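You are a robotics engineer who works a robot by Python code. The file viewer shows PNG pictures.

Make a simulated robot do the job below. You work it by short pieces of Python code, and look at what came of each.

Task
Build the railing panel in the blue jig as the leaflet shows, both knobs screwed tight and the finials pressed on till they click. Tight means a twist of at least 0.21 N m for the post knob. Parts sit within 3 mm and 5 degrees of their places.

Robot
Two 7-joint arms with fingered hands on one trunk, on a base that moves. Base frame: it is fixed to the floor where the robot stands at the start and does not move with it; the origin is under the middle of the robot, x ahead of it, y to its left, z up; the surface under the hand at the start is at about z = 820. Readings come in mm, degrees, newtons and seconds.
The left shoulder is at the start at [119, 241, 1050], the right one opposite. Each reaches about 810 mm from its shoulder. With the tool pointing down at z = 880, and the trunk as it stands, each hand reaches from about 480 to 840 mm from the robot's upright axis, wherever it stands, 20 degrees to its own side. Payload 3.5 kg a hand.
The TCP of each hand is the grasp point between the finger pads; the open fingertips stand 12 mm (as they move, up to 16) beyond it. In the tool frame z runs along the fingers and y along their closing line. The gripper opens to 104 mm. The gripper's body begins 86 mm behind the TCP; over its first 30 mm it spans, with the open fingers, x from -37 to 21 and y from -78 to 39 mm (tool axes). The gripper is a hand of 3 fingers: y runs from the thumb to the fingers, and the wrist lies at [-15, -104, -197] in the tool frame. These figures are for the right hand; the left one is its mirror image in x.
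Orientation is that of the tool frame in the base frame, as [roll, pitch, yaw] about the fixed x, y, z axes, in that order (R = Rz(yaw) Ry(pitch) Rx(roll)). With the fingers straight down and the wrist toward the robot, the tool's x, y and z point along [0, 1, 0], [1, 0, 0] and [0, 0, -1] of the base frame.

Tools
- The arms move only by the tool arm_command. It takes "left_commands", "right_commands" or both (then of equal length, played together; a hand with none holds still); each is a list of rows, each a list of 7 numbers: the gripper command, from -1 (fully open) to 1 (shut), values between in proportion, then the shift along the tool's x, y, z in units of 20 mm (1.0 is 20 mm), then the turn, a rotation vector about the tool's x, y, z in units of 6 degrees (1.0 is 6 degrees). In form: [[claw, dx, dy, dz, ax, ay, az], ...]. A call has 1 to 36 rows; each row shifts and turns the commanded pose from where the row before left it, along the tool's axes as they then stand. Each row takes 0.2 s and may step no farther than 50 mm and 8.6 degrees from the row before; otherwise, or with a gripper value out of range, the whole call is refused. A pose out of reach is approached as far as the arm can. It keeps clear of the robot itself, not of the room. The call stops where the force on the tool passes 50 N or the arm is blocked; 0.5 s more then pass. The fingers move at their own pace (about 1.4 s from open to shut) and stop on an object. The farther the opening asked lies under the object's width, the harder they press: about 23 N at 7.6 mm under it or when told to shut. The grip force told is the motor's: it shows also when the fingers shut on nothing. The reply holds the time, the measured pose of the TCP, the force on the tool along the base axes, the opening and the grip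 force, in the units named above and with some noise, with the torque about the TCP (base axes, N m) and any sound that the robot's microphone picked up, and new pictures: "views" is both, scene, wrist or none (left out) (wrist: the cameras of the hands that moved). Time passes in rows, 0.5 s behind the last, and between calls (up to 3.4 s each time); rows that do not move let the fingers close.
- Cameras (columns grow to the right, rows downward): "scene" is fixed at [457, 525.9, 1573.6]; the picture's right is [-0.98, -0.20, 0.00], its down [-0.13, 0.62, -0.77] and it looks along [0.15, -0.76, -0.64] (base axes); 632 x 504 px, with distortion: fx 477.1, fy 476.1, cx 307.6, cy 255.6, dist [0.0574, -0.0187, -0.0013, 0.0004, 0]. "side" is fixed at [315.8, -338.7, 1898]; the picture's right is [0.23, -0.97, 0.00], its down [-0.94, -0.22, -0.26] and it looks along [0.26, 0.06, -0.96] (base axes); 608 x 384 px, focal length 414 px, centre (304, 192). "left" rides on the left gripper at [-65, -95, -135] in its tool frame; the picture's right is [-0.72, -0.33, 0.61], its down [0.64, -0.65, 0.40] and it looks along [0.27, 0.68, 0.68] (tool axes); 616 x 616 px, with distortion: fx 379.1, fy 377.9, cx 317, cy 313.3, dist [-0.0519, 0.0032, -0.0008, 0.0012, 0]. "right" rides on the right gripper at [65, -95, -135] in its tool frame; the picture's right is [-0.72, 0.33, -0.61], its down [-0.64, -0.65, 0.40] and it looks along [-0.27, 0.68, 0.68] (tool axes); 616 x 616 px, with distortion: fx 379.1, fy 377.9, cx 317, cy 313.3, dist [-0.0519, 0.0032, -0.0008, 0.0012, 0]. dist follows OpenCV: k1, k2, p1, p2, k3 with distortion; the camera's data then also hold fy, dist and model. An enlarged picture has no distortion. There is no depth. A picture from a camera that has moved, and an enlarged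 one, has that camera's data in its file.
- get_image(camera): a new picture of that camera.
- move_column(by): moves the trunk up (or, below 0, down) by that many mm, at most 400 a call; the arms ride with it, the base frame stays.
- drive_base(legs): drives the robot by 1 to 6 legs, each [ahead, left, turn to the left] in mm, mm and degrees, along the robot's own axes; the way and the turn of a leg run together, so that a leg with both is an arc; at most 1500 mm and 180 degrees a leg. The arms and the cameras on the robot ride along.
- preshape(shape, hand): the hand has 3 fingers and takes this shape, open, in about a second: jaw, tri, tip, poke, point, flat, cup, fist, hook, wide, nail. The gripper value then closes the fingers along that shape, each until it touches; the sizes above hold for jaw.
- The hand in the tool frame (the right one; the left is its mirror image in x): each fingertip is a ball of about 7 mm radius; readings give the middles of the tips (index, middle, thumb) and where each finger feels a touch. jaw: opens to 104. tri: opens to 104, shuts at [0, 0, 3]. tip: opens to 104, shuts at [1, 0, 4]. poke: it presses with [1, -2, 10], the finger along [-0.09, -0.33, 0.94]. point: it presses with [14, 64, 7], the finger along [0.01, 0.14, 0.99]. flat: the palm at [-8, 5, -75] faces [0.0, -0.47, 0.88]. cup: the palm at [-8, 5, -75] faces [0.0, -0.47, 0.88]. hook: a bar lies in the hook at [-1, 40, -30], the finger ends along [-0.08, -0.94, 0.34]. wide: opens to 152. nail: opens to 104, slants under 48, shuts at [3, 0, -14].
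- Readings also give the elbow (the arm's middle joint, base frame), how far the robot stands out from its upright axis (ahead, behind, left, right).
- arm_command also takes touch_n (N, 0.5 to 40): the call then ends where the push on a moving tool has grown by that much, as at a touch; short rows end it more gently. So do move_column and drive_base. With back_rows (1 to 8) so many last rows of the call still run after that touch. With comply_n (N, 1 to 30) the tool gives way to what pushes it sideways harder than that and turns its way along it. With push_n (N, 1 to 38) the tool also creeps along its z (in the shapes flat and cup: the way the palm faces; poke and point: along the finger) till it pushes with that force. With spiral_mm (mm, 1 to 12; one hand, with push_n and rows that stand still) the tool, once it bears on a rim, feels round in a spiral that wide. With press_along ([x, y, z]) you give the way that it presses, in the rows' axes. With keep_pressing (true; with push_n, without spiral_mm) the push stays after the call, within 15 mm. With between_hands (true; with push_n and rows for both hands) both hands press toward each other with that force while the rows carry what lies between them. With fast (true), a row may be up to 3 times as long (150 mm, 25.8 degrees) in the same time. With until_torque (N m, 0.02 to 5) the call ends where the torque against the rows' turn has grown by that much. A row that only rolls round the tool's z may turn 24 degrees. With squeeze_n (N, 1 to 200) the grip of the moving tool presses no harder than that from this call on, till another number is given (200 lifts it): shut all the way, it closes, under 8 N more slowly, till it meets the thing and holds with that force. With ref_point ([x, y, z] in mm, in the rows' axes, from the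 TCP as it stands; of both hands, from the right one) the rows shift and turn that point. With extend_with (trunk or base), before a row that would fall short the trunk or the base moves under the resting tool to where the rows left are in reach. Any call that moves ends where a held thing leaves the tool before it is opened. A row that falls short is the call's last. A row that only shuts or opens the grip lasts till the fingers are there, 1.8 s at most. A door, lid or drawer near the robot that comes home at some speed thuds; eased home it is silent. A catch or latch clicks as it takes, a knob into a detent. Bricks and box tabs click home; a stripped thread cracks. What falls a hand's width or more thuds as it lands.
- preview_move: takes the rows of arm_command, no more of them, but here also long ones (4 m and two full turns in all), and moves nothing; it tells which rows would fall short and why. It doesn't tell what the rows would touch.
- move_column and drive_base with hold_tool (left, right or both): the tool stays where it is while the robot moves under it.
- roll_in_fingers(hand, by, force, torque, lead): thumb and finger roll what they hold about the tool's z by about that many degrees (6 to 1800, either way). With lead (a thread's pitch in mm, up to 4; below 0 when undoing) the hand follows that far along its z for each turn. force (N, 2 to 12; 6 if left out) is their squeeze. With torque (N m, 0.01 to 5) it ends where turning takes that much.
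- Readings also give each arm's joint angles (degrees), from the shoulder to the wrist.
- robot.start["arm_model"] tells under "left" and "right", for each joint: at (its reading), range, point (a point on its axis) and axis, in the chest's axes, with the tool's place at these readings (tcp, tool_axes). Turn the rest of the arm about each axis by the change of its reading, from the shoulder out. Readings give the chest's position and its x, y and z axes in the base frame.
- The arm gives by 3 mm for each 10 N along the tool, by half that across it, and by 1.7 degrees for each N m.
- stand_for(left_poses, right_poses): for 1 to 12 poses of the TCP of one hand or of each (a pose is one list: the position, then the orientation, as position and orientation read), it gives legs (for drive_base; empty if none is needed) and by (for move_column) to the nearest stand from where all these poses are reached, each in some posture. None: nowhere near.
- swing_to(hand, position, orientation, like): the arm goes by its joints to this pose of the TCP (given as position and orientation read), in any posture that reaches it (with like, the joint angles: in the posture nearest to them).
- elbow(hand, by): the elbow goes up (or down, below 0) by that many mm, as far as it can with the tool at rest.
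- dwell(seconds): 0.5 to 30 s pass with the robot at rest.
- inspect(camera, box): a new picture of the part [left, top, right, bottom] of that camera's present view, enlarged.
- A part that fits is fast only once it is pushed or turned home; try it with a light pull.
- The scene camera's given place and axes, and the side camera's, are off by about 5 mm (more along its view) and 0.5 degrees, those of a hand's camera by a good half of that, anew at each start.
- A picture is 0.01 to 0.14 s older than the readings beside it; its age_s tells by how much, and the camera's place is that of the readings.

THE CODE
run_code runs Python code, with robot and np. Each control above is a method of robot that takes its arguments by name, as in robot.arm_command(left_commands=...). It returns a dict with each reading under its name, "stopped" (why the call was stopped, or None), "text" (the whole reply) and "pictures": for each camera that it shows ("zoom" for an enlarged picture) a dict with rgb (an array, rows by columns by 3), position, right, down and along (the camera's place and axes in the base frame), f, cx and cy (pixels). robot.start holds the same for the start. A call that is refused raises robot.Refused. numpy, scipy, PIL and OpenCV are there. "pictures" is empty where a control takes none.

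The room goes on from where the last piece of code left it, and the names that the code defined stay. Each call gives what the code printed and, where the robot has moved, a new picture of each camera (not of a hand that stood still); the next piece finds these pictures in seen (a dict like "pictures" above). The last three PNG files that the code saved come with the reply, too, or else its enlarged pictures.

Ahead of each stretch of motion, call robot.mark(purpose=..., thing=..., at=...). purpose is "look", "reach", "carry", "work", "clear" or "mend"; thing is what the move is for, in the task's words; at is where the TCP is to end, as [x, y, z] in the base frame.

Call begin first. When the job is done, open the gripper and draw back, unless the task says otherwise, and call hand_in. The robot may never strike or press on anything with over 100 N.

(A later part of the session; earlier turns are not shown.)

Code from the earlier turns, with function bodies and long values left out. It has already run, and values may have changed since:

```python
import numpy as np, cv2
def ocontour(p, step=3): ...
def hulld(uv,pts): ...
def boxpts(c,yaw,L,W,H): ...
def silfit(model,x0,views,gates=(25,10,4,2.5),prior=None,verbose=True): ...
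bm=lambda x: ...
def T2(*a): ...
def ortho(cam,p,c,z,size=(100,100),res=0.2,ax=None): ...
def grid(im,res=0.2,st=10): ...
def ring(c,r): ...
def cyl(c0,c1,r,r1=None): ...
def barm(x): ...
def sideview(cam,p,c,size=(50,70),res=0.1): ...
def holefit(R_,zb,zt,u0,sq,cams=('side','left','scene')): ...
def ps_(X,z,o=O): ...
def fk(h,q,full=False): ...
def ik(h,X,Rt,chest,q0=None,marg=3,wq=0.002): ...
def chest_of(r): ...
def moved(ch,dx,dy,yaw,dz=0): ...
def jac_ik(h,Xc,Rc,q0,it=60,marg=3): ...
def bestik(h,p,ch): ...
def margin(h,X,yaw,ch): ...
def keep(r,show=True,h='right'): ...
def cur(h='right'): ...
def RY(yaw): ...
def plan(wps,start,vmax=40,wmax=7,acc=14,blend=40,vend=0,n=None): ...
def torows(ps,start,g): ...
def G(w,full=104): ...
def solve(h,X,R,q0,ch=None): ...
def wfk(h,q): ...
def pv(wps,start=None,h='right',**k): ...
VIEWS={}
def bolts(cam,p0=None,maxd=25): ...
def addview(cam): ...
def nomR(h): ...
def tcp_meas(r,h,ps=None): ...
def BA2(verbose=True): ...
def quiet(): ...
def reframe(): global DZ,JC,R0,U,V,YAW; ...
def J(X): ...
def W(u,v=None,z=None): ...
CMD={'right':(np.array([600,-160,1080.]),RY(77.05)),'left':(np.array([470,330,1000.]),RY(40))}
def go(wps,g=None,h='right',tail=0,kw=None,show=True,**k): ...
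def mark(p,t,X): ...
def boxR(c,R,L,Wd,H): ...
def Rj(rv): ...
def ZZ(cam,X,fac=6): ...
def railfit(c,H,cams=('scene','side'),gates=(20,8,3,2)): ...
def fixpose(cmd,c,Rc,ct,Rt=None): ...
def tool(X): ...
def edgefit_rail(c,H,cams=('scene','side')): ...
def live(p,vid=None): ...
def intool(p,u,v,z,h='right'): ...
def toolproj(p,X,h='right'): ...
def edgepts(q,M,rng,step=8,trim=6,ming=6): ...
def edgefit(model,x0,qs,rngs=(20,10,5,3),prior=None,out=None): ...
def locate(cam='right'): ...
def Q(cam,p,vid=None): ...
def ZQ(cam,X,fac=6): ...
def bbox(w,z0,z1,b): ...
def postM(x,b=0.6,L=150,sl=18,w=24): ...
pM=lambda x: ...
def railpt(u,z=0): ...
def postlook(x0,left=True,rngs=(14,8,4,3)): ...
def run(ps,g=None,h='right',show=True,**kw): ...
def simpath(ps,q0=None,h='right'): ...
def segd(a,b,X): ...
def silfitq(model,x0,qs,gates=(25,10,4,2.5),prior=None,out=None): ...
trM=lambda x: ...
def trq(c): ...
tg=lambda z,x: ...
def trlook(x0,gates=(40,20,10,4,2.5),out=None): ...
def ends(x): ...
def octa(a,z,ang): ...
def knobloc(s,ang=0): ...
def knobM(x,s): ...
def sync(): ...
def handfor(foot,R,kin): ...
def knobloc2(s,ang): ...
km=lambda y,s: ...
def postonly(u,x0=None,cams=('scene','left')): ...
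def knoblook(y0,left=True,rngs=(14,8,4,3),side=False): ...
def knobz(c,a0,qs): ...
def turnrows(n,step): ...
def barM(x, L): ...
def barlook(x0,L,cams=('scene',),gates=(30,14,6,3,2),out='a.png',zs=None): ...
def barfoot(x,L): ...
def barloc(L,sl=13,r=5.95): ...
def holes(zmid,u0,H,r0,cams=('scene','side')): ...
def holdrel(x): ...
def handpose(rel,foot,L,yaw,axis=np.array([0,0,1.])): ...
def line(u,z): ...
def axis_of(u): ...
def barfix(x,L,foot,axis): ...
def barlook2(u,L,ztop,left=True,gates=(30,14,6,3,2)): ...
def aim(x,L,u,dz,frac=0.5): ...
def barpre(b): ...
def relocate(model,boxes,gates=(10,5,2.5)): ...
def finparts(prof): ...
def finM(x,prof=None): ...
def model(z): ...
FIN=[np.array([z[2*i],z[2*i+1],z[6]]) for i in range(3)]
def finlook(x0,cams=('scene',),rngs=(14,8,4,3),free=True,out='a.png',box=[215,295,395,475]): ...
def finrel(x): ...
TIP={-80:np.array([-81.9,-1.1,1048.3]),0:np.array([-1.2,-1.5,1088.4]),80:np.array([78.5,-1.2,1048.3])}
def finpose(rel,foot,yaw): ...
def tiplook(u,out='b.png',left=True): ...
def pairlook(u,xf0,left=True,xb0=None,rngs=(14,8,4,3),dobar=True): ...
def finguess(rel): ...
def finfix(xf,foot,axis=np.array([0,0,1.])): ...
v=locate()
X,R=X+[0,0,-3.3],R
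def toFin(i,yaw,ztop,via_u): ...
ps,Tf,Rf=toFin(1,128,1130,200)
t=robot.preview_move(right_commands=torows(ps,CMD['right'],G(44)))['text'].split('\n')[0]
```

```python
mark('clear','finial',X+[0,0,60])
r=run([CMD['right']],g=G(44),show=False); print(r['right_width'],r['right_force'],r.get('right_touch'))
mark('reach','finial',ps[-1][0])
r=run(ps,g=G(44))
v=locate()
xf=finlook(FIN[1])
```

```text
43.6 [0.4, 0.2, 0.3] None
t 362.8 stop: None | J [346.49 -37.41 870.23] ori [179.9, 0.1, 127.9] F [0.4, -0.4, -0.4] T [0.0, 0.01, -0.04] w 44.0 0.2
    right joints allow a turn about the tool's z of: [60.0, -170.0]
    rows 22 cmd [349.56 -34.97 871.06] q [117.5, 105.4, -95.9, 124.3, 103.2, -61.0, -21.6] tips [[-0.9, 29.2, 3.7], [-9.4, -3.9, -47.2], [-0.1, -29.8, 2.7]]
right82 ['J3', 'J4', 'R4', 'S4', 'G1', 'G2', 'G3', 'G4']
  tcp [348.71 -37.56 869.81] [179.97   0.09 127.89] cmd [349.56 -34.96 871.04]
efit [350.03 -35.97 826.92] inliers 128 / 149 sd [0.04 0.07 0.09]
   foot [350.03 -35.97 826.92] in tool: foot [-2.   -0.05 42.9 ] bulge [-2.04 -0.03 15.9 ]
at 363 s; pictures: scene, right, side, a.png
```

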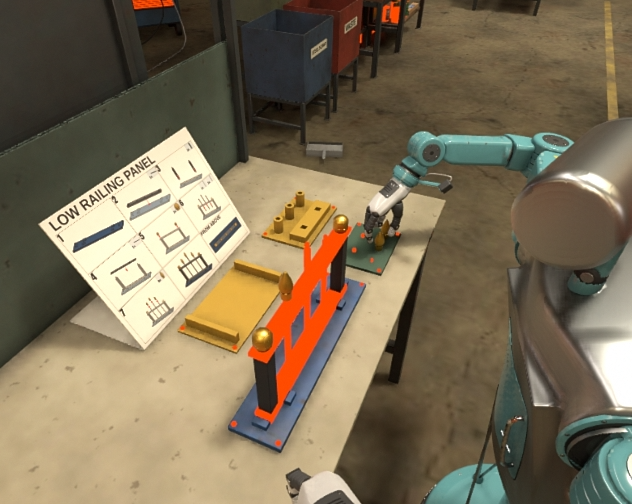

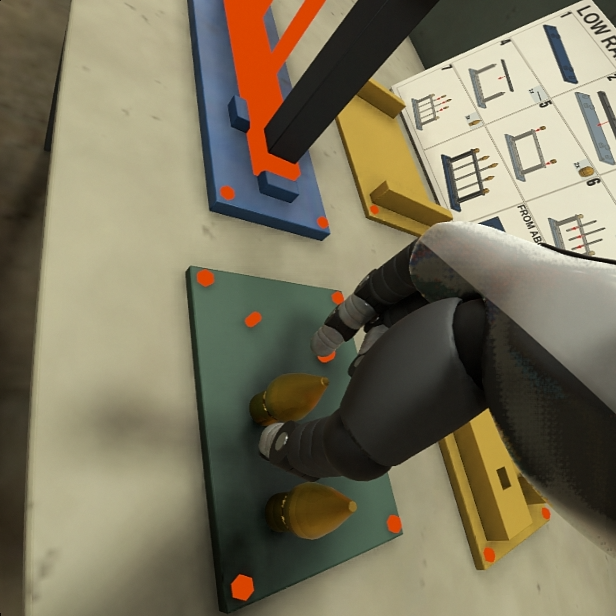

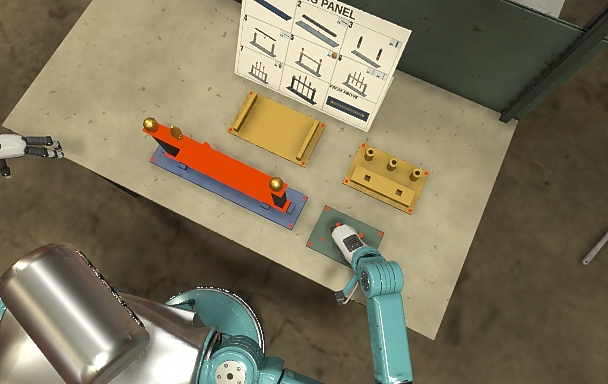

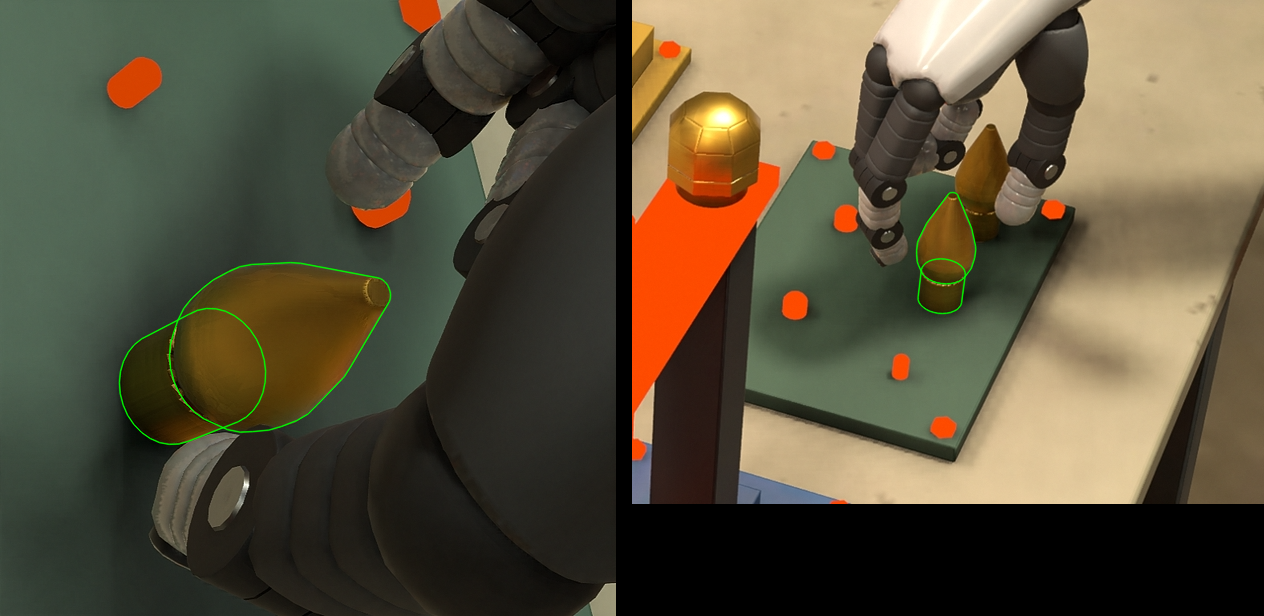

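```python
sync(); X,R=CMD['right']
Tf=W(xf[0],xf[1],xf[2]+30.5)-Rf@np.array([0.7,-0.9,0])
mark('reach','finial',Tf)
ps=plan([(Tf+[0,0,5],Rf),(Tf,Rf)],CMD['right'],vmax=6,acc=5,blend=3)
r=run(ps+[ps[-1]],g=[G(44)]*len(ps)+[1.0],squeeze_n=9)
v=locate()
xf2=finlook(list(xf)+[0,0])
```

```text
t 365.6 stop: None | J [350.35 -34.56 856.8 ] ori [179.9, 0.1, 127.9] F [0.4, -0.1, -0.7] T [0.01, 0.01, 0.02] w 16.8 9.3
    right_touch: [[0.4, 11.9, 3.5], -, [1.4, -12.1, 2.4]]
    right joints allow a turn about the tool's z of: [60.0, -170.0]
    rows 4 cmd [349.78 -34.86 857.42] q [116.2, 105.2, -97.6, 123.6, 102.5, -58.5, -22.8] tips [[1.4, 16.6, 3.6], [-9.1, -3.4, -54.3], [-0.5, -17.9, 3.3]]
right83 ['J3', 'J4', 'R4', 'S4', 'G1', 'G2', 'G3', 'G4']
  tcp [350.32 -34.55 856.52] [179.98   0.1  127.91] cmd [349.78 -34.88 857.42]
efit [350.18 -36.2  827.17  -0.51  -1.05] inliers 114 / 132 sd [0.09 0.09 0.12 0.15 0.13]
   foot [350.18 -36.2  827.17] in tool: foot [ 1.42 -0.94 29.34] bulge [ 1.5  -0.4   2.35]
at 366 s; pictures: scene, right, side, a.png
```

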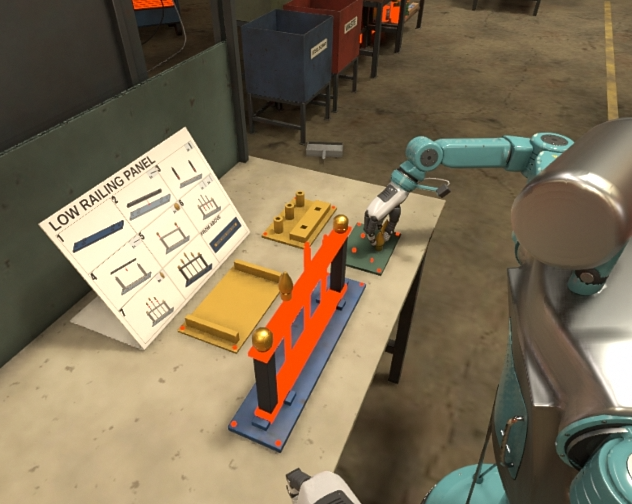

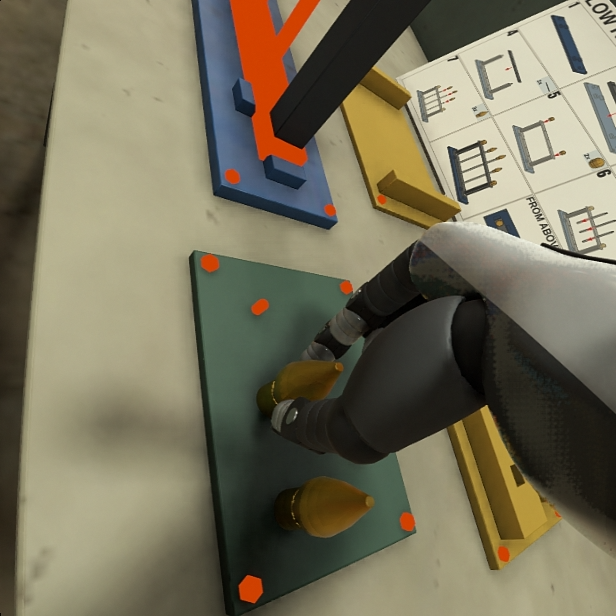

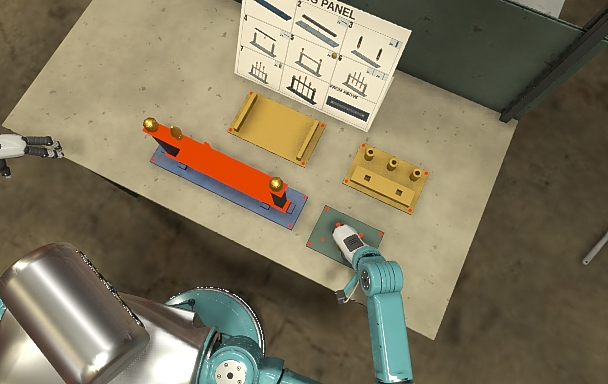

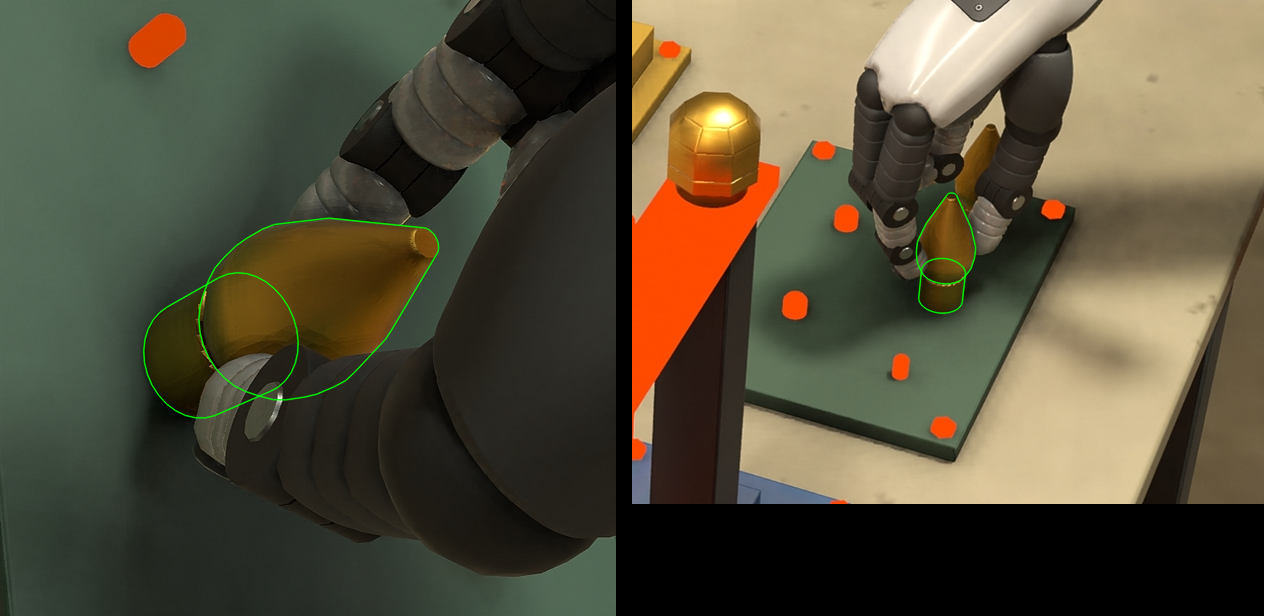

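```python
sync(); X,R=CMD['right']
rel=finrel(xf2); t_=TIP[0]
wps=[(X+[0,0,110],R),finpose(rel,[290,-32,1090],122),finpose(rel,[90,-10,1128],114),finpose(rel,[t_[0],t_[1],1128],112),finpose(rel,[t_[0]+0.4,t_[1]+0.8,t_[2]+6.5],112)]
ps=plan(wps,CMD['right'],vmax=34,blend=[45,80,40,22],acc=7)
for p in ps[-14:]: print(J(p[0]+p[1]@rel[0]))
t=robot.preview_move(right_commands=torows(ps,CMD['right'],1))['text'].split('\n')[0]; print(t)
assert 'every row' in t
mark('carry','finial',ps[-1][0])
r=run(ps)
v=locate(); locate('left')
try:
    xf,xb=pairlook(0,finguess(rel))
except Exception as e:
    print('err',e); xf,xb=pairlook(0,finguess(rel),left=False)
```

```text
[ 305.57  -32.97 1042.96]
[ 284.56  -31.03 1068.97]
[ 257.67  -28.32 1088.74]
[ 226.81  -25.04 1101.31]
[ 194.19  -21.46 1108.2 ]
[ 161.44  -17.86 1114.43]
[ 128.68  -14.26 1120.65]
[  95.7   -10.75 1125.55]
[  62.42   -7.45 1127.82]
[  31.12   -4.51 1128.  ]
[   6.81   -2.18 1125.38]
[  -0.99   -1.08 1110.47]
[  -0.85   -0.81 1099.28]
[  -0.8   -0.7 1094.9]
every row is in reach
t 370.5 stop: None | J [  -0.62    3.08 1127.  ] ori [179.0, -0.7, 111.9] F [0.8, 0.5, -1.4] T [-0.03, 0.0, 0.01] w 18.0 8.5
    right_touch: [[0.5, 11.0, 4.1], -, [0.8, -12.6, 2.7]]
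    right joints allow a turn about the tool's z of: [110.0, -110.0]
    rows 22 cmd [   0.23    0.45 1124.25] q [140.5, 30.0, -81.9, 96.1, 95.3, -84.8, 48.8] tips [[0.5, 15.4, 4.4], [-9.5, -2.3, -57.6], [-0.5, -17.9, 3.3]]
right84 ['J2', 'R2', 'S1']
  tcp [   1.05    1.86 1126.23] [178.97  -0.71 111.97] cmd [   0.24    0.45 1124.25]
left85 ['J1', 'J2']
  tcp [-365.39 -191.83  997.59] [-179.95    0.01   39.96] cmd [-365.62 -192.68  998.8 ]
sfit [  -0.57   -0.14 1088.24   -0.42   -0.09] rms 0.38 [116, 96, 152, 11] sd [0.02 0.06 0.11 0.1  0.01]
efit [   0.44    1.45 1096.44    0.01    0.05] inliers 115 / 164 sd [0.06 0.06 0.07 0.1  0.08]
   foot in tool [ 0.36 -0.53 29.79] bulge [ 0.68 -0.06  2.79]
   foot - tip [1.01 1.58 8.2 ]
at 371 s; pictures: scene, right, side, b.png, a.png
```

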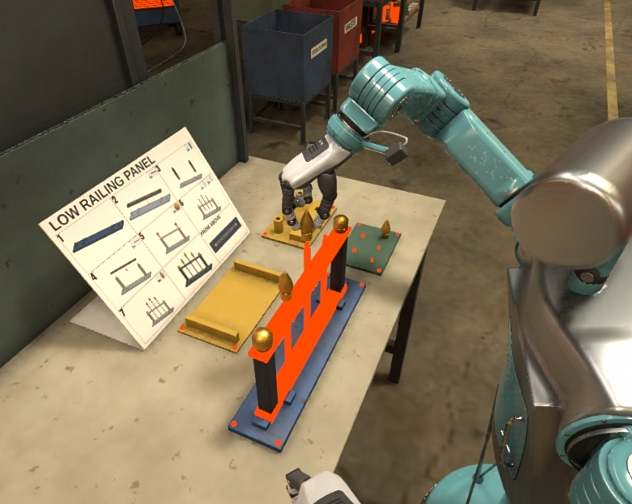

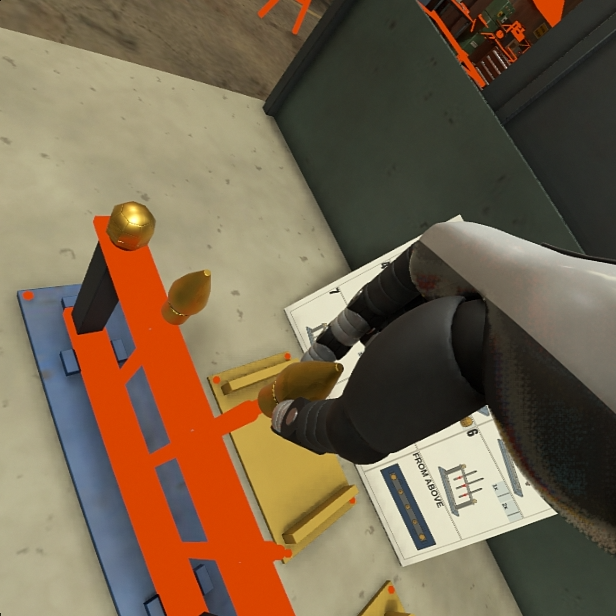

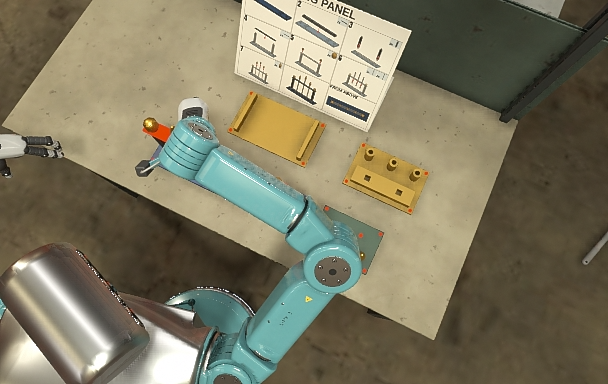

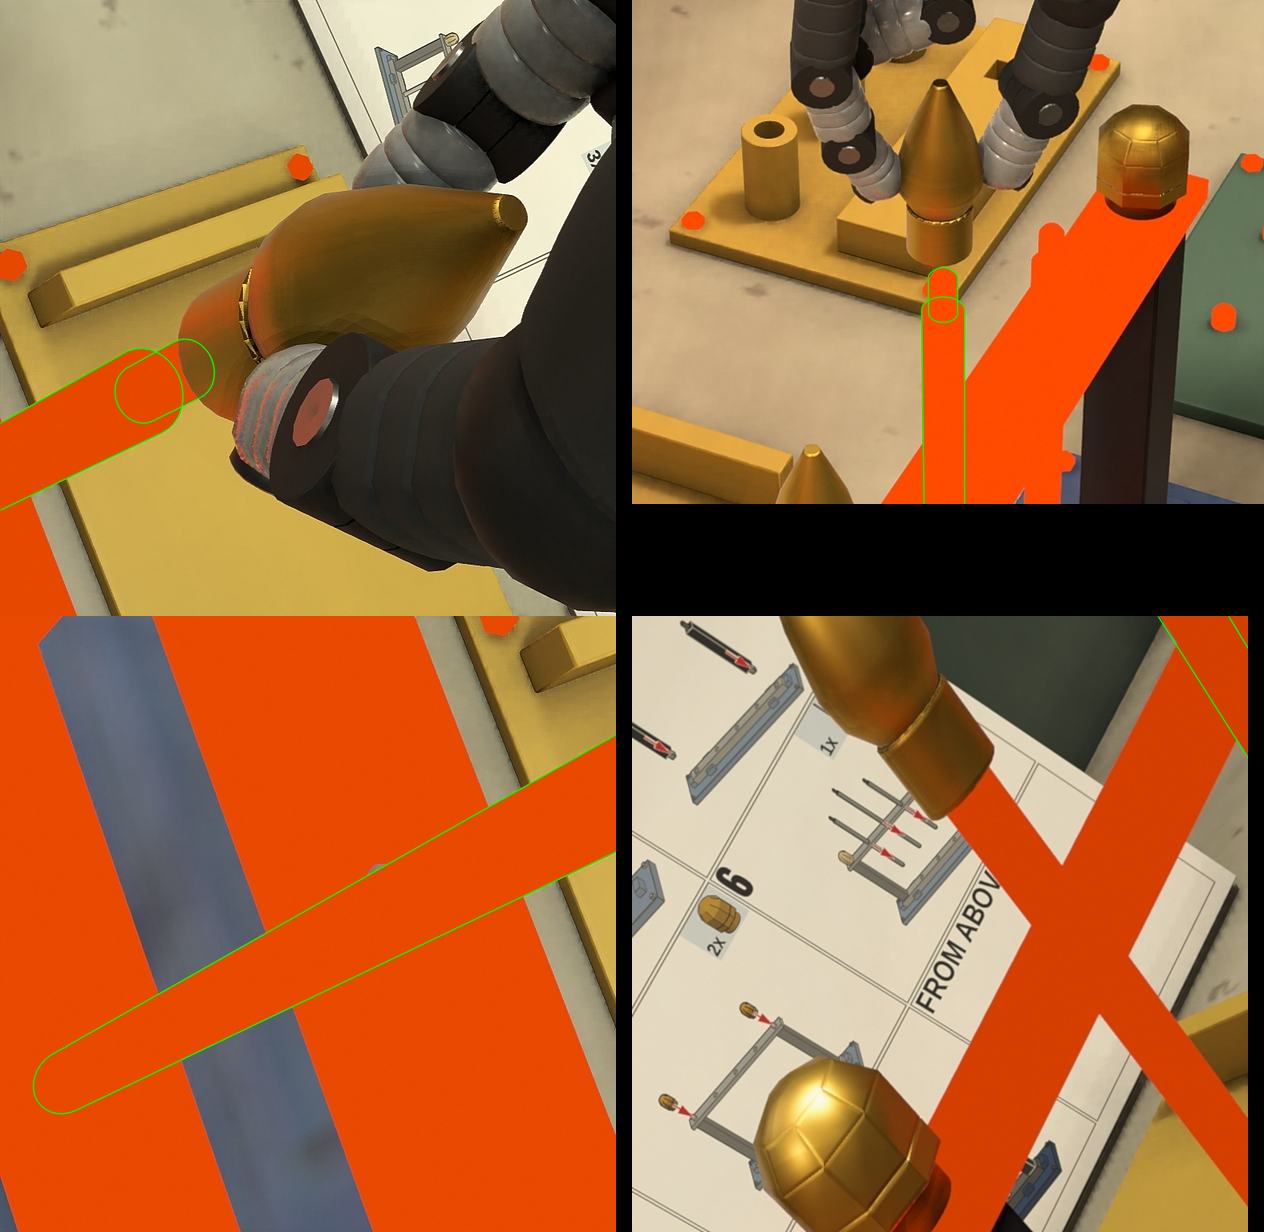

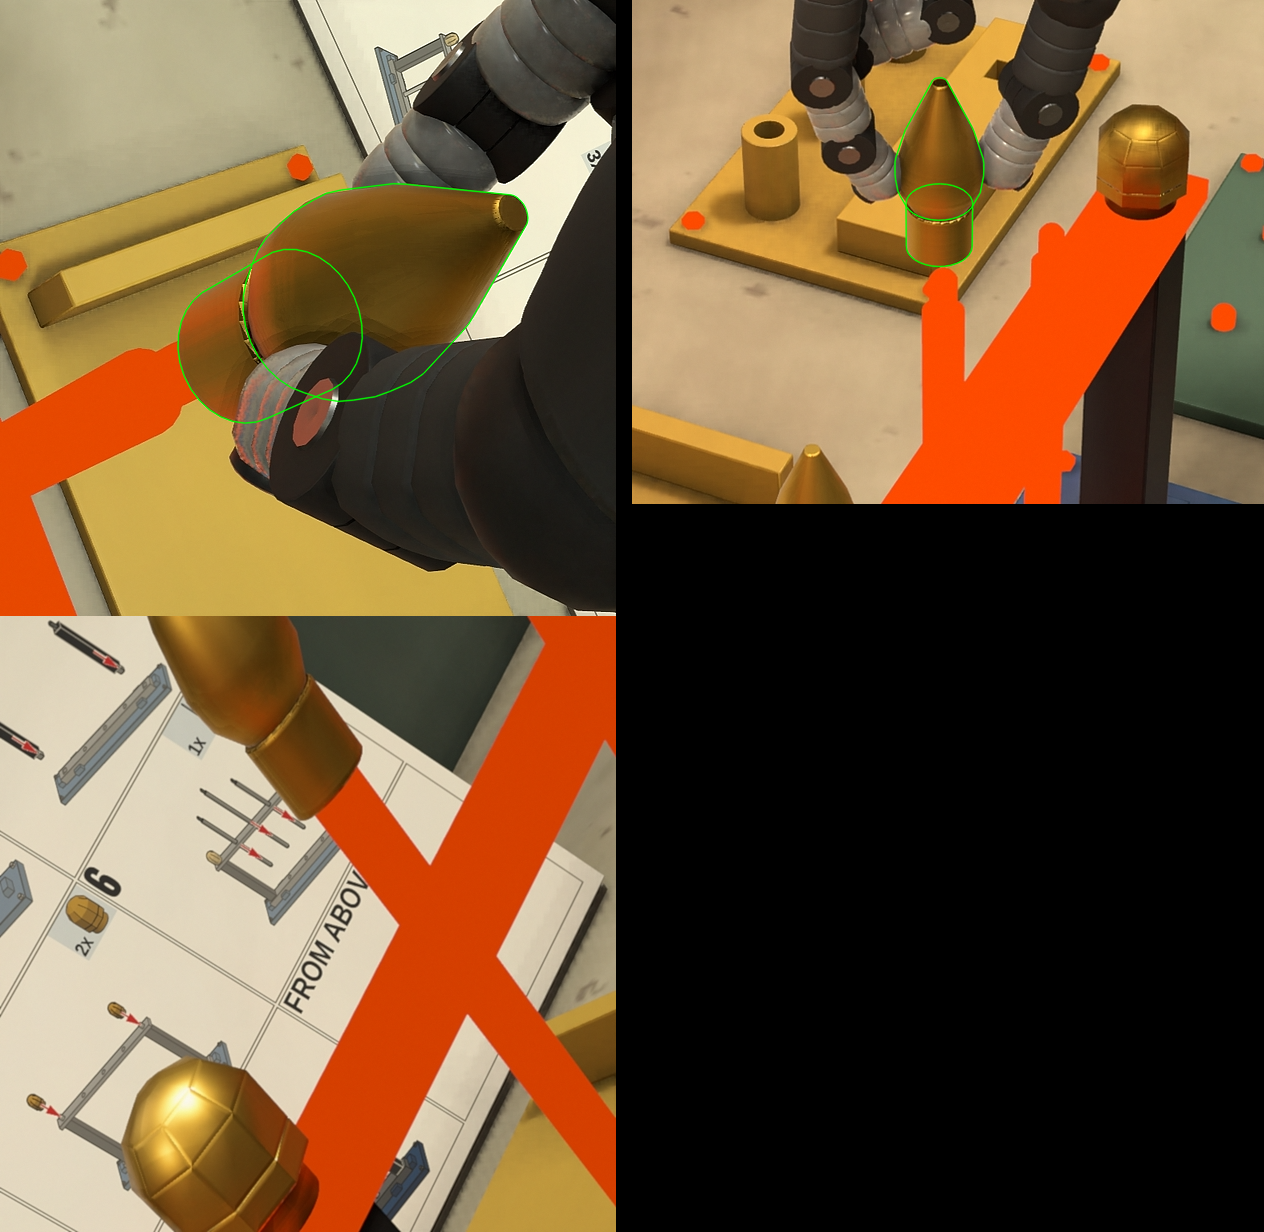

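```python
sync(); X,R=CMD['right']
TIP[0]=xb[:3].copy()
w=finfix(xf,xb[:3]+[0,0,2.0])
mark('carry','finial',w[0])
r=go([w],n=2)
v=locate()
rel=(np.array([0.4,-0.5,29.8]),np.array([0.012,0.017,-1.]))
xf,xb=pairlook(0,finguess(rel),xb0=xb,left=False)
```

```text
t 371.2 stop: None | J [  -0.9     1.17 1120.3 ] ori [179.0, -0.8, 112.2] F [0.0, -0.8, -0.6] T [-0.01, 0.02, -0.01] w 18.0 8.6
    right_touch: [[-0.4, 10.7, 4.2], -, [1.4, -11.7, 3.3]]
    right joints allow a turn about the tool's z of: [110.0, -110.0]
    rows 2 cmd [   0.01    0.28 1120.03] q [140.0, 30.3, -82.1, 97.2, 94.8, -84.3, 49.6] tips [[0.5, 15.4, 4.4], [-9.5, -2.3, -57.6], [-0.5, -17.9, 3.3]]
right86 ['J2', 'R2', 'S1']
  tcp [   0.37    0.95 1120.13] [178.97  -0.74 112.02] cmd [   0.02    0.3  1120.01]
sfit [  -0.71   -0.23 1088.11   -0.27   -0.09] rms 0.34 [106, 84, 140] sd [0.02 0.07 0.17 0.11 0.01]
efit [  -0.21    0.53 1090.45    0.08    0.05] inliers 134 / 169 sd [0.06 0.06 0.07 0.09 0.08]
   foot in tool [ 0.34 -0.55 29.68] bulge [ 0.68 -0.11  2.69]
   foot - tip [0.51 0.76 2.34]
at 371 s; pictures: scene, right, side, b.png, a.png
```

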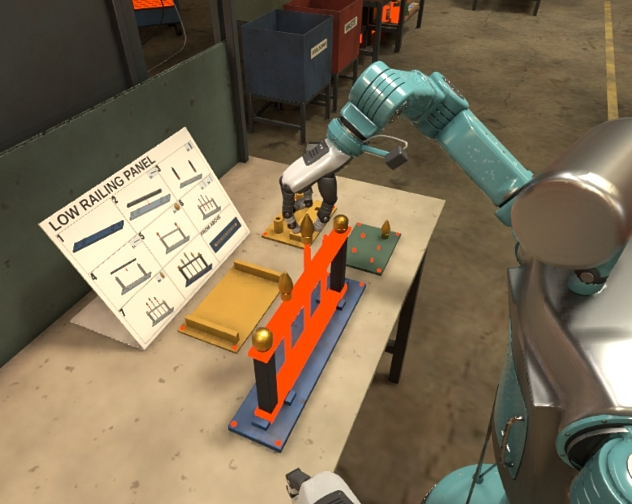

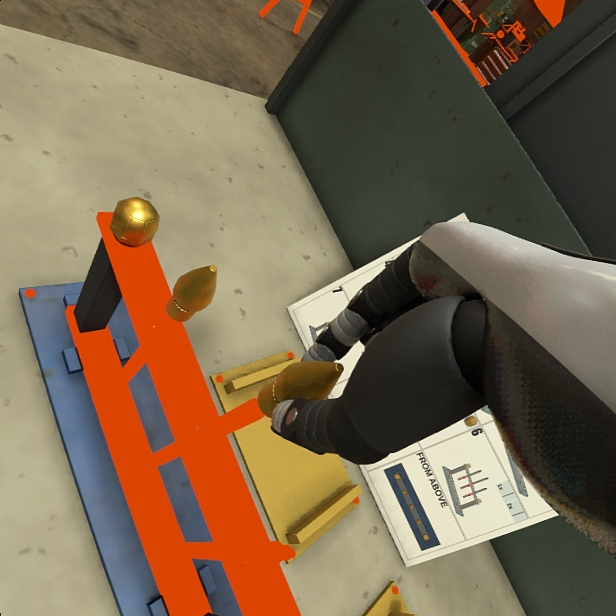

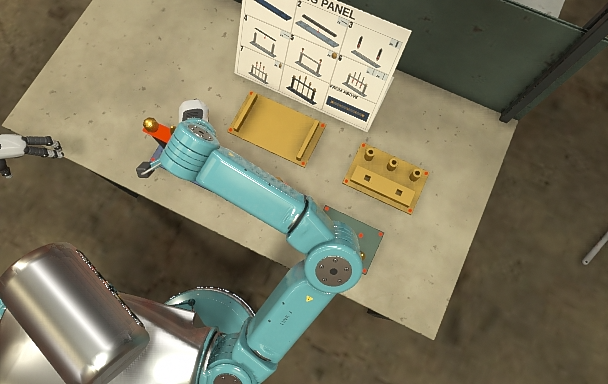

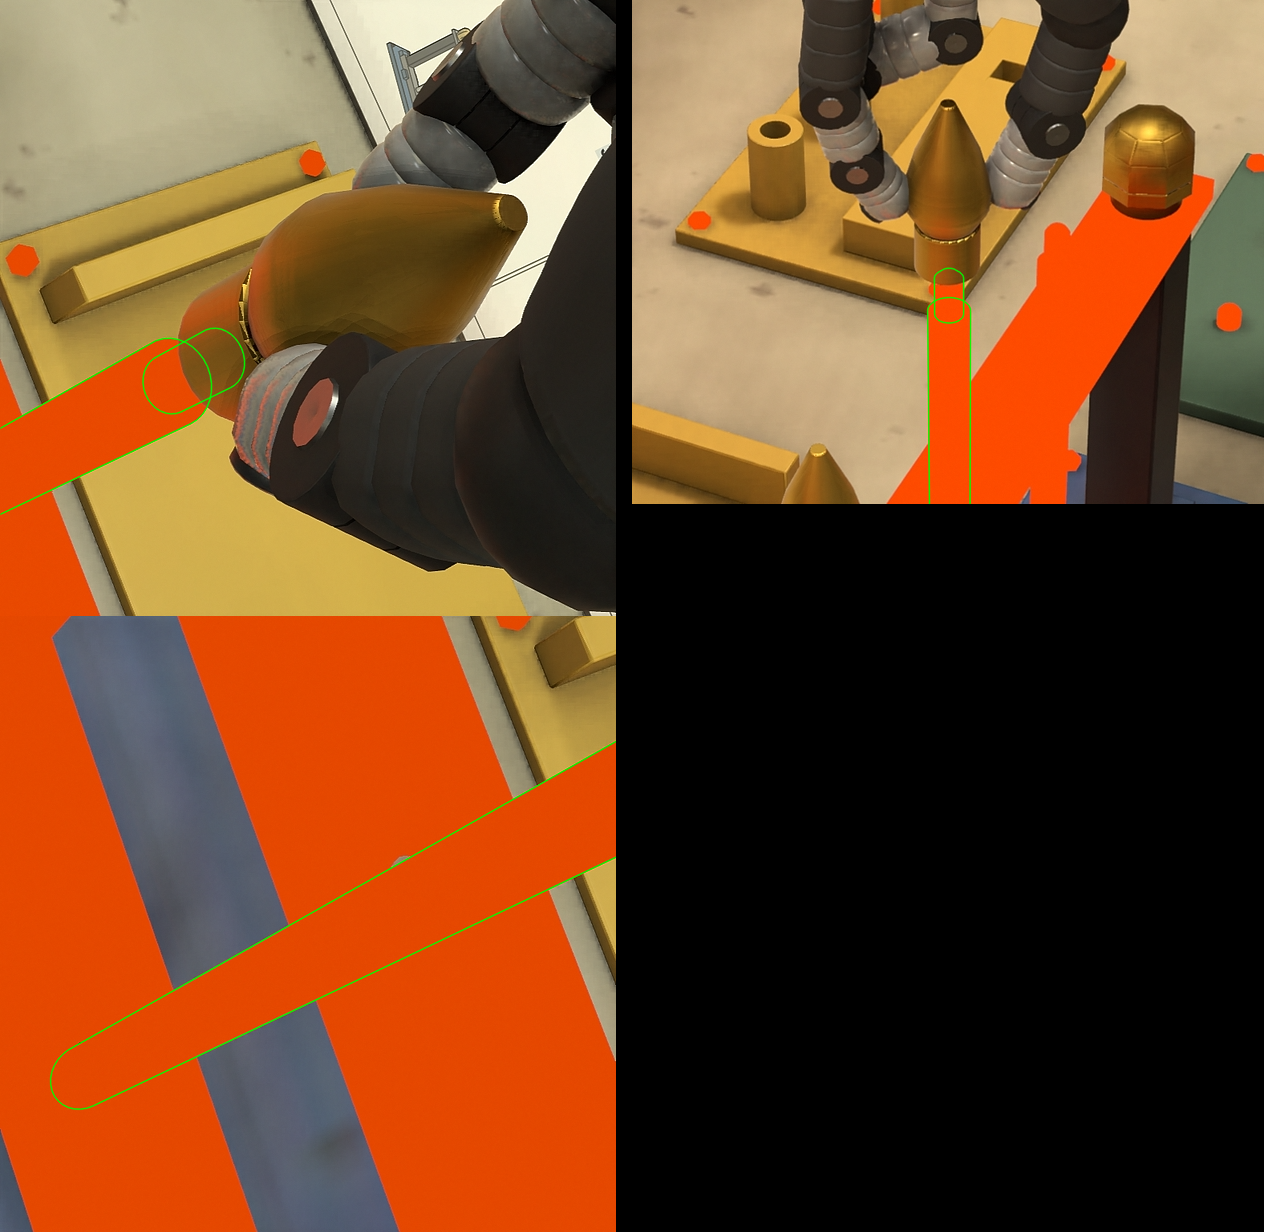

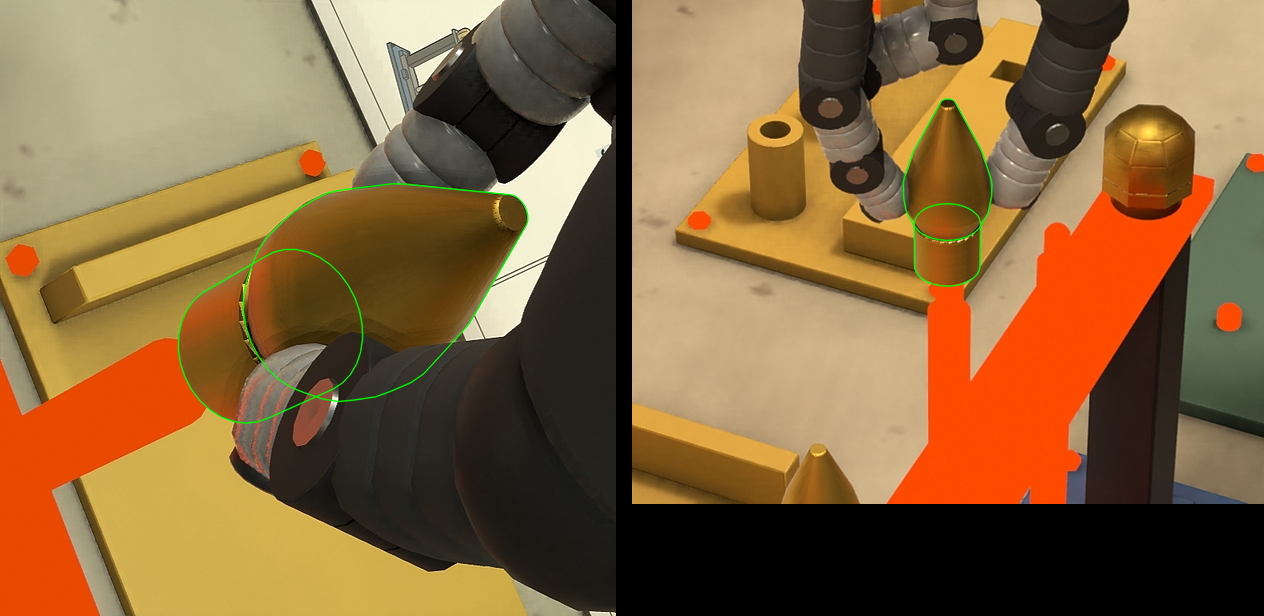

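```python
sync(); X,R=CMD['right']
d=W(-0.55,-0.85,0)-W(0,0,0)
X1=X+[0,0,-16.5]+d
mark('work','finial',X1)
r=go([(X+[0,0,-1.5]+d,R),(X1,R)],vmax=2.2,acc=2,blend=1,kw=dict(touch_n=4))
v=locate()
xf,_=pairlook(0,finguess(rel),dobar=False,left=False)
```

```text
t 373.7 stop: stopped in row 8 (right hand): the force on the tool changed by as much as was asked; the commanded pose now lies on the row's line, as far along as the tool got | J [  -2.4    -0.29 1106.28] ori [178.9, -0.6, 112.0] F [0.1, 0.6, 1.2] T [-0.01, 0.0, -0.01] w 18.3 8.9
    right_touch: [[-0.2, 11.6, 3.6], -, [0.5, -11.7, 2.8]]
    right joints allow a turn about the tool's z of: [120.0, -110.0]
    stopped in row 8 (right hand): the force on the tool changed by as much as was asked; the commanded pose now lies on the row's line, as far along as the tool got
    rows 8 cmd [  -2.4    -0.29 1106.28] q [138.7, 31.0, -82.5, 99.8, 93.5, -83.4, 51.3] tips [[0.5, 15.4, 4.4], [-9.5, -2.3, -57.6], [-0.5, -17.9, 3.3]]
right87 ['J2', 'R2', 'S1']
  tcp [  -0.97   -0.61 1105.81] [178.98  -0.7  112.02] cmd [  -2.4    -0.3  1106.29]
efit [  -1.49   -1.08 1076.63    0.2    -0.12] inliers 128 / 159 sd [0.06 0.06 0.07 0.09 0.09]
   foot in tool [ 0.33 -0.6  29.18] bulge [ 0.76 -0.17  2.18]
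at 374 s; pictures: scene, right, side, a.png
```

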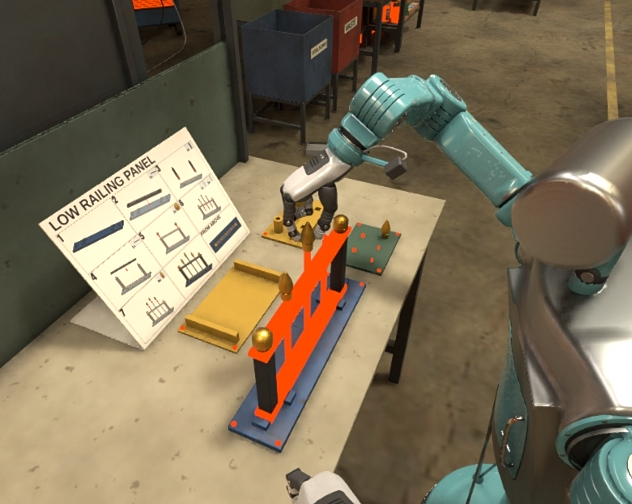

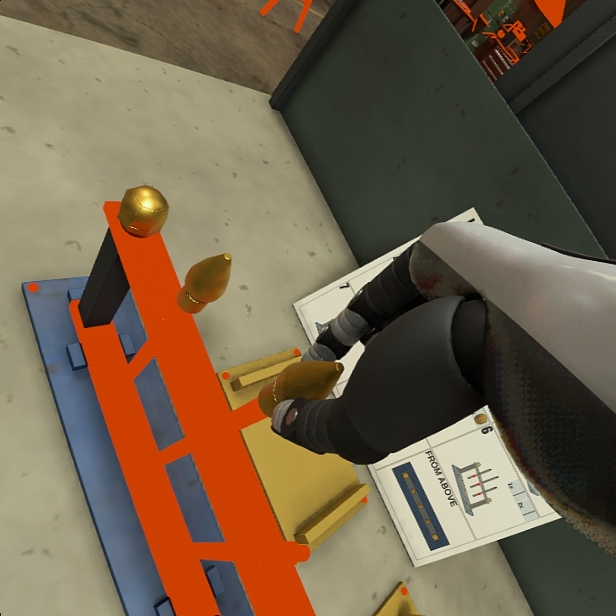

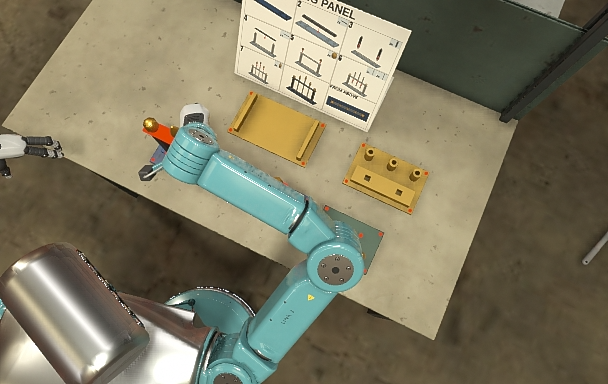

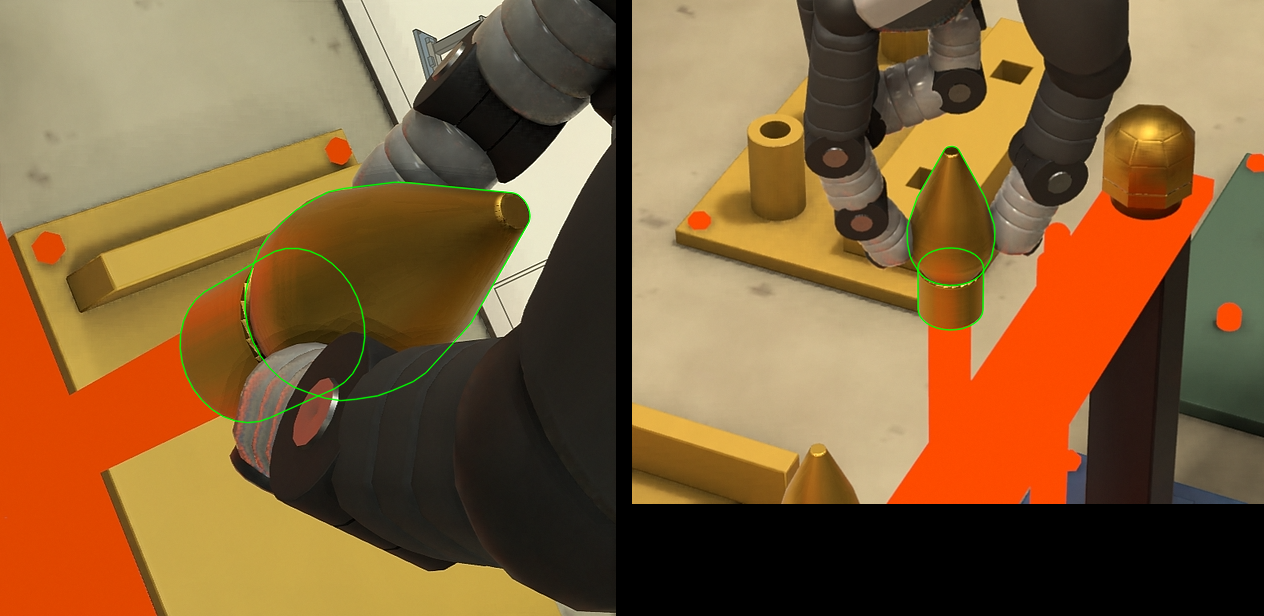

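```python
def pressfin(u,rel,left=False):
    sync(); X,R=CMD['right']
    mark('work','finial',X+[0,0,-3])
    pa=[round(float(a),4) for a in R.T@np.array([0,0,-1.])]
    r=keep(robot.arm_command(right_commands=[[1,0,0,0,0,0,0]]*8,push_n=15,press_along=pa,squeeze_n=16))
    v=locate()
    xf,_=pairlook(u,finguess((rel[0]-[0,0,2.2],rel[1])),dobar=False,left=left)
    return r,xf
r,xf=pressfin(0,rel)
if 'snap' in r['text'] or 'click' in r['text']:
    sync(); X,R=CMD['right']
    mark('work','finial',X+[0,0,5])
    ps=plan([(X+[0,0,13.0],R)],CMD['right'],n=5)
    r=run(ps+[ps[-1]]*3,touch_n=26,squeeze_n=12)
    v=locate()
    xf,_=pairlook(0,finguess(rel),dobar=False,left=False)
```

```text
t 375.9 stop: None | J [  -1.73   -0.55 1104.19] ori [178.6, -0.7, 111.9] F [0.5, 0.2, 13.0] T [0.01, 0.03, -0.02] w 19.4 16.7
    left_mean force: [0.13, -0.3, 0.01]
    right_mean force: [0.32, -0.26, 11.37]
    right_touch: [[0.5, 10.6, 2.9], -, [0.6, -12.4, 2.4]]
    right joints allow a turn about the tool's z of: [120.0, -110.0]
    heard: snap
right88 ['J2', 'R2', 'S1']
  tcp [  -1.36   -1.11 1103.03] [178.59  -0.83 111.91] cmd [  -0.97   -0.62 1105.81]
efit [  -2.23   -1.85 1076.11    0.42   -0.45] inliers 117 / 163 sd [0.08 0.08 0.08 0.12 0.12]
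   foot in tool [ 0.75 -0.76 26.93] bulge [ 1.42 -0.14 -0.06]
t 377.6 stop: None | J [  -1.      1.14 1109.09] ori [179.0, -0.4, 111.7] F [-0.8, -0.3, -2.7] T [0.0, -0.01, -0.01] w 15.7 12.2
    left_mean force: [-0.16, -0.03, -0.01]
    right_mean force: [-0.33, 0.32, -3.23]
    right_touch: [[0.6, 11.8, 3.7], -, [0.1, -12.4, 2.2]]
    right joints allow a turn about the tool's z of: [110.0, -110.0]
    rows 8 cmd [  -1.36   -1.11 1116.03] q [138.7, 30.6, -82.0, 99.4, 93.3, -84.2, 51.1] tips [[1.1, 15.2, 3.4], [-9.2, -1.8, -59.2], [1.0, -18.4, 2.7]]
right89 ['J2', 'R2', 'S1']
  tcp [  -0.2     0.06 1108.34] [179.06  -0.33 111.9 ] cmd [  -1.36   -1.12 1116.03]
efit [  -1.2    -0.8  1078.36   -0.14   -0.23] inliers 113 / 163 sd [0.05 0.07 0.09 0.11 0.08]
   foot in tool [ 1.14 -0.63 29.98] bulge [ 1.34 -0.07  2.99]
at 378 s; pictures: scene, side, a.png
```

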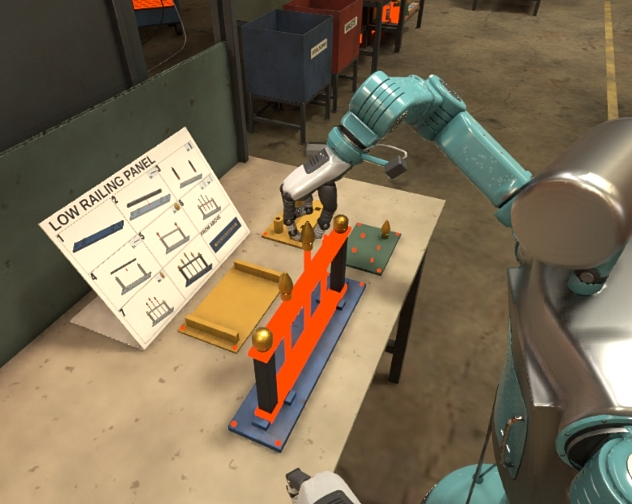

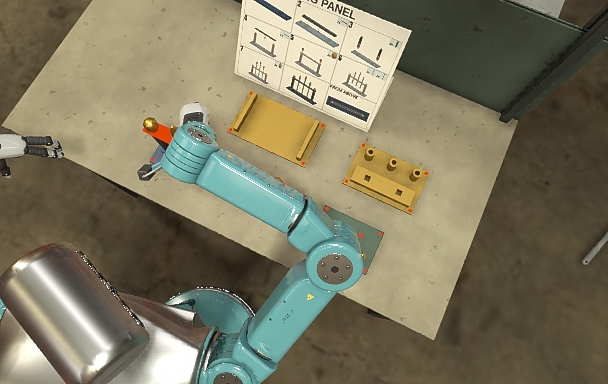

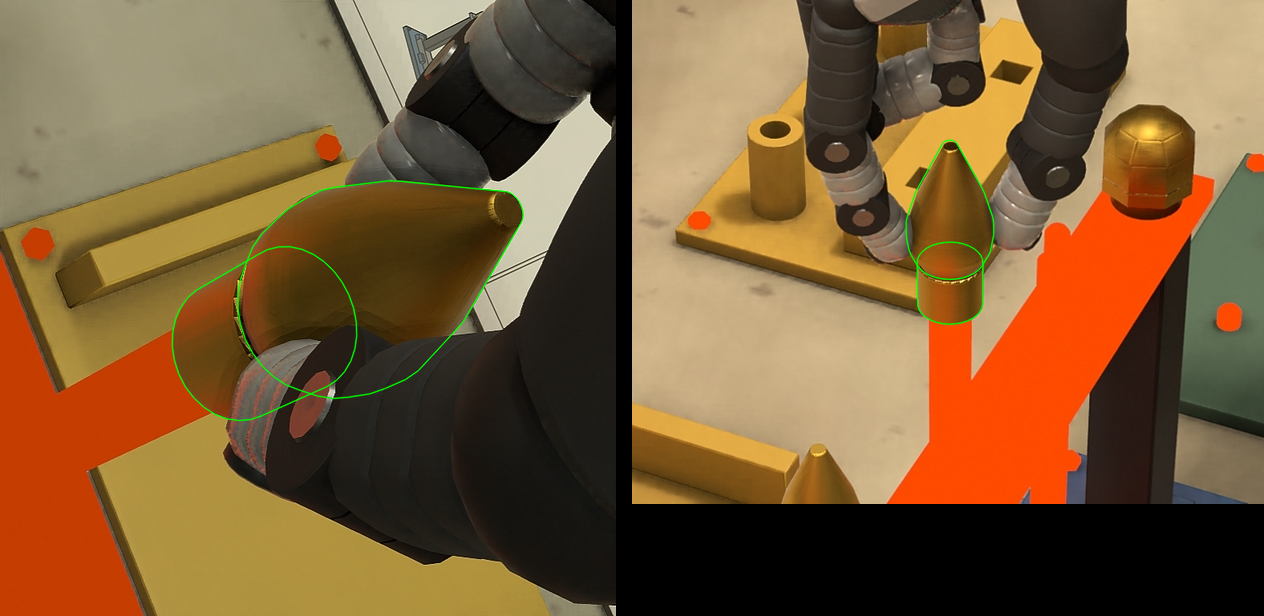

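```python
sync(); X,R=CMD['right']
CMD['right']=(X+[0,0,-3.1],R)
ps,Tf,Rf=toFin(2,130,1166,190)
t=robot.preview_move(right_commands=torows(ps,CMD['right'],G(44)))['text'].split('\n')[0]; print(t)
for p in ps: print(J(p[0]))
for q,e in simpath(ps)[::3]: print('    ',np.round(q),np.round(e,2))
CMD['right']=(X,R)
assert 'every row' in t
mark('work','finial',X+[0,0,-3.1])
r=go([(X+[0,0,-4.4],R)],n=2)
CMD['right']=(X+[0,0,-3.1],R)
mark('clear','finial',X+[0,0,55])
r=run([CMD['right']],g=G(44),show=False); print(r['right_width'],r['right_force'],r.get('right_touch'))
mark('reach','finial',ps[-1][0])
r=run(ps,g=G(44))
v=locate()
xf=finlook(FIN[2])
```

```text
every row is in reach
[  -0.2     0.06 1110.64]
[  -0.2     0.06 1124.76]
[  -0.02    0.04 1147.66]
[  21.29   -2.43 1165.99]
[  58.42   -6.74 1166.  ]
[  95.68  -11.06 1166.  ]
[ 132.93  -15.35 1165.66]
[ 169.86  -19.25 1160.71]
[ 205.46  -22.52 1149.54]
[ 238.73  -25.05 1132.51]
[ 269.84  -27.05 1111.66]
[ 300.8   -29.   1090.59]
[ 331.77  -30.96 1069.51]
[ 361.15  -32.8  1046.34]
[ 385.02  -34.23 1017.61]
[396.59 -34.81 982.28]
[400.66 -34.92 945.13]
[401.59 -34.95 913.48]
[401.59 -34.95 890.58]
[401.59 -34.95 876.46]
[401.59 -34.95 871.06]
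     [139.  31. -82.  99.  94. -84.  51.] 0.01
     [143.  31. -79.  91.  99. -90.  43.] 0.0
     [142.  49. -74. 100. 106. -94.  30.] 0.01
     [139.  68. -71. 106. 111. -96.  13.] 0.01
     [132.  87. -72. 109. 114. -94.  -6.] 0.01
     [126. 101. -81. 110. 114. -85. -26.] 0.01
     [120. 108. -93. 114. 111. -70. -35.] 0.0
t 378.3 stop: None | J [  -1.86    0.84 1104.59] ori [178.9, -0.3, 112.0] F [-0.3, 0.6, 0.6] T [-0.01, 0.01, -0.01] w 15.7 12.0
    right_touch: [[1.5, 10.7, 3.5], -, [1.0, -12.3, 3.3]]
    right joints allow a turn about the tool's z of: [120.0, -110.0]
    rows 2 cmd [  -0.2     0.06 1103.94] q [138.3, 30.8, -82.1, 99.9, 92.9, -83.9, 51.5] tips [[1.1, 15.2, 3.4], [-9.2, -1.8, -59.2], [1.0, -18.4, 2.7]]
45.2 [-0.2, 0.1, 0.5] None
t 384.6 stop: None | J [400.09 -35.41 869.79] ori [179.9, -0.2, 130.2] F [-0.4, 0.4, 0.3] T [-0.01, -0.05, -0.03] w 45.4 0.1
    right joints allow a turn about the tool's z of: [120.0, -160.0]
    rows 21 cmd [401.59 -34.95 871.06] q [117.3, 108.0, -94.9, 114.9, 110.6, -66.0, -36.5] tips [[-1.0, 29.1, 3.8], [-8.7, -3.3, -47.1], [0.2, -30.1, 2.0]]
right90 ['J3', 'J4', 'R4', 'S4', 'G1', 'G2', 'G4']
  tcp [401.01 -35.22 868.74] [-179.99   -0.2   130.21] cmd [401.57 -34.93 871.06]
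efit [402.   -35.95 826.86] inliers 140 / 153 sd [0.04 0.07 0.09]
   foot [402.   -35.95 826.86] in tool: foot [-0.15 -1.23 41.88] bulge [-0.06 -1.23 14.88]
at 385 s; pictures: scene, right, side, a.png
```

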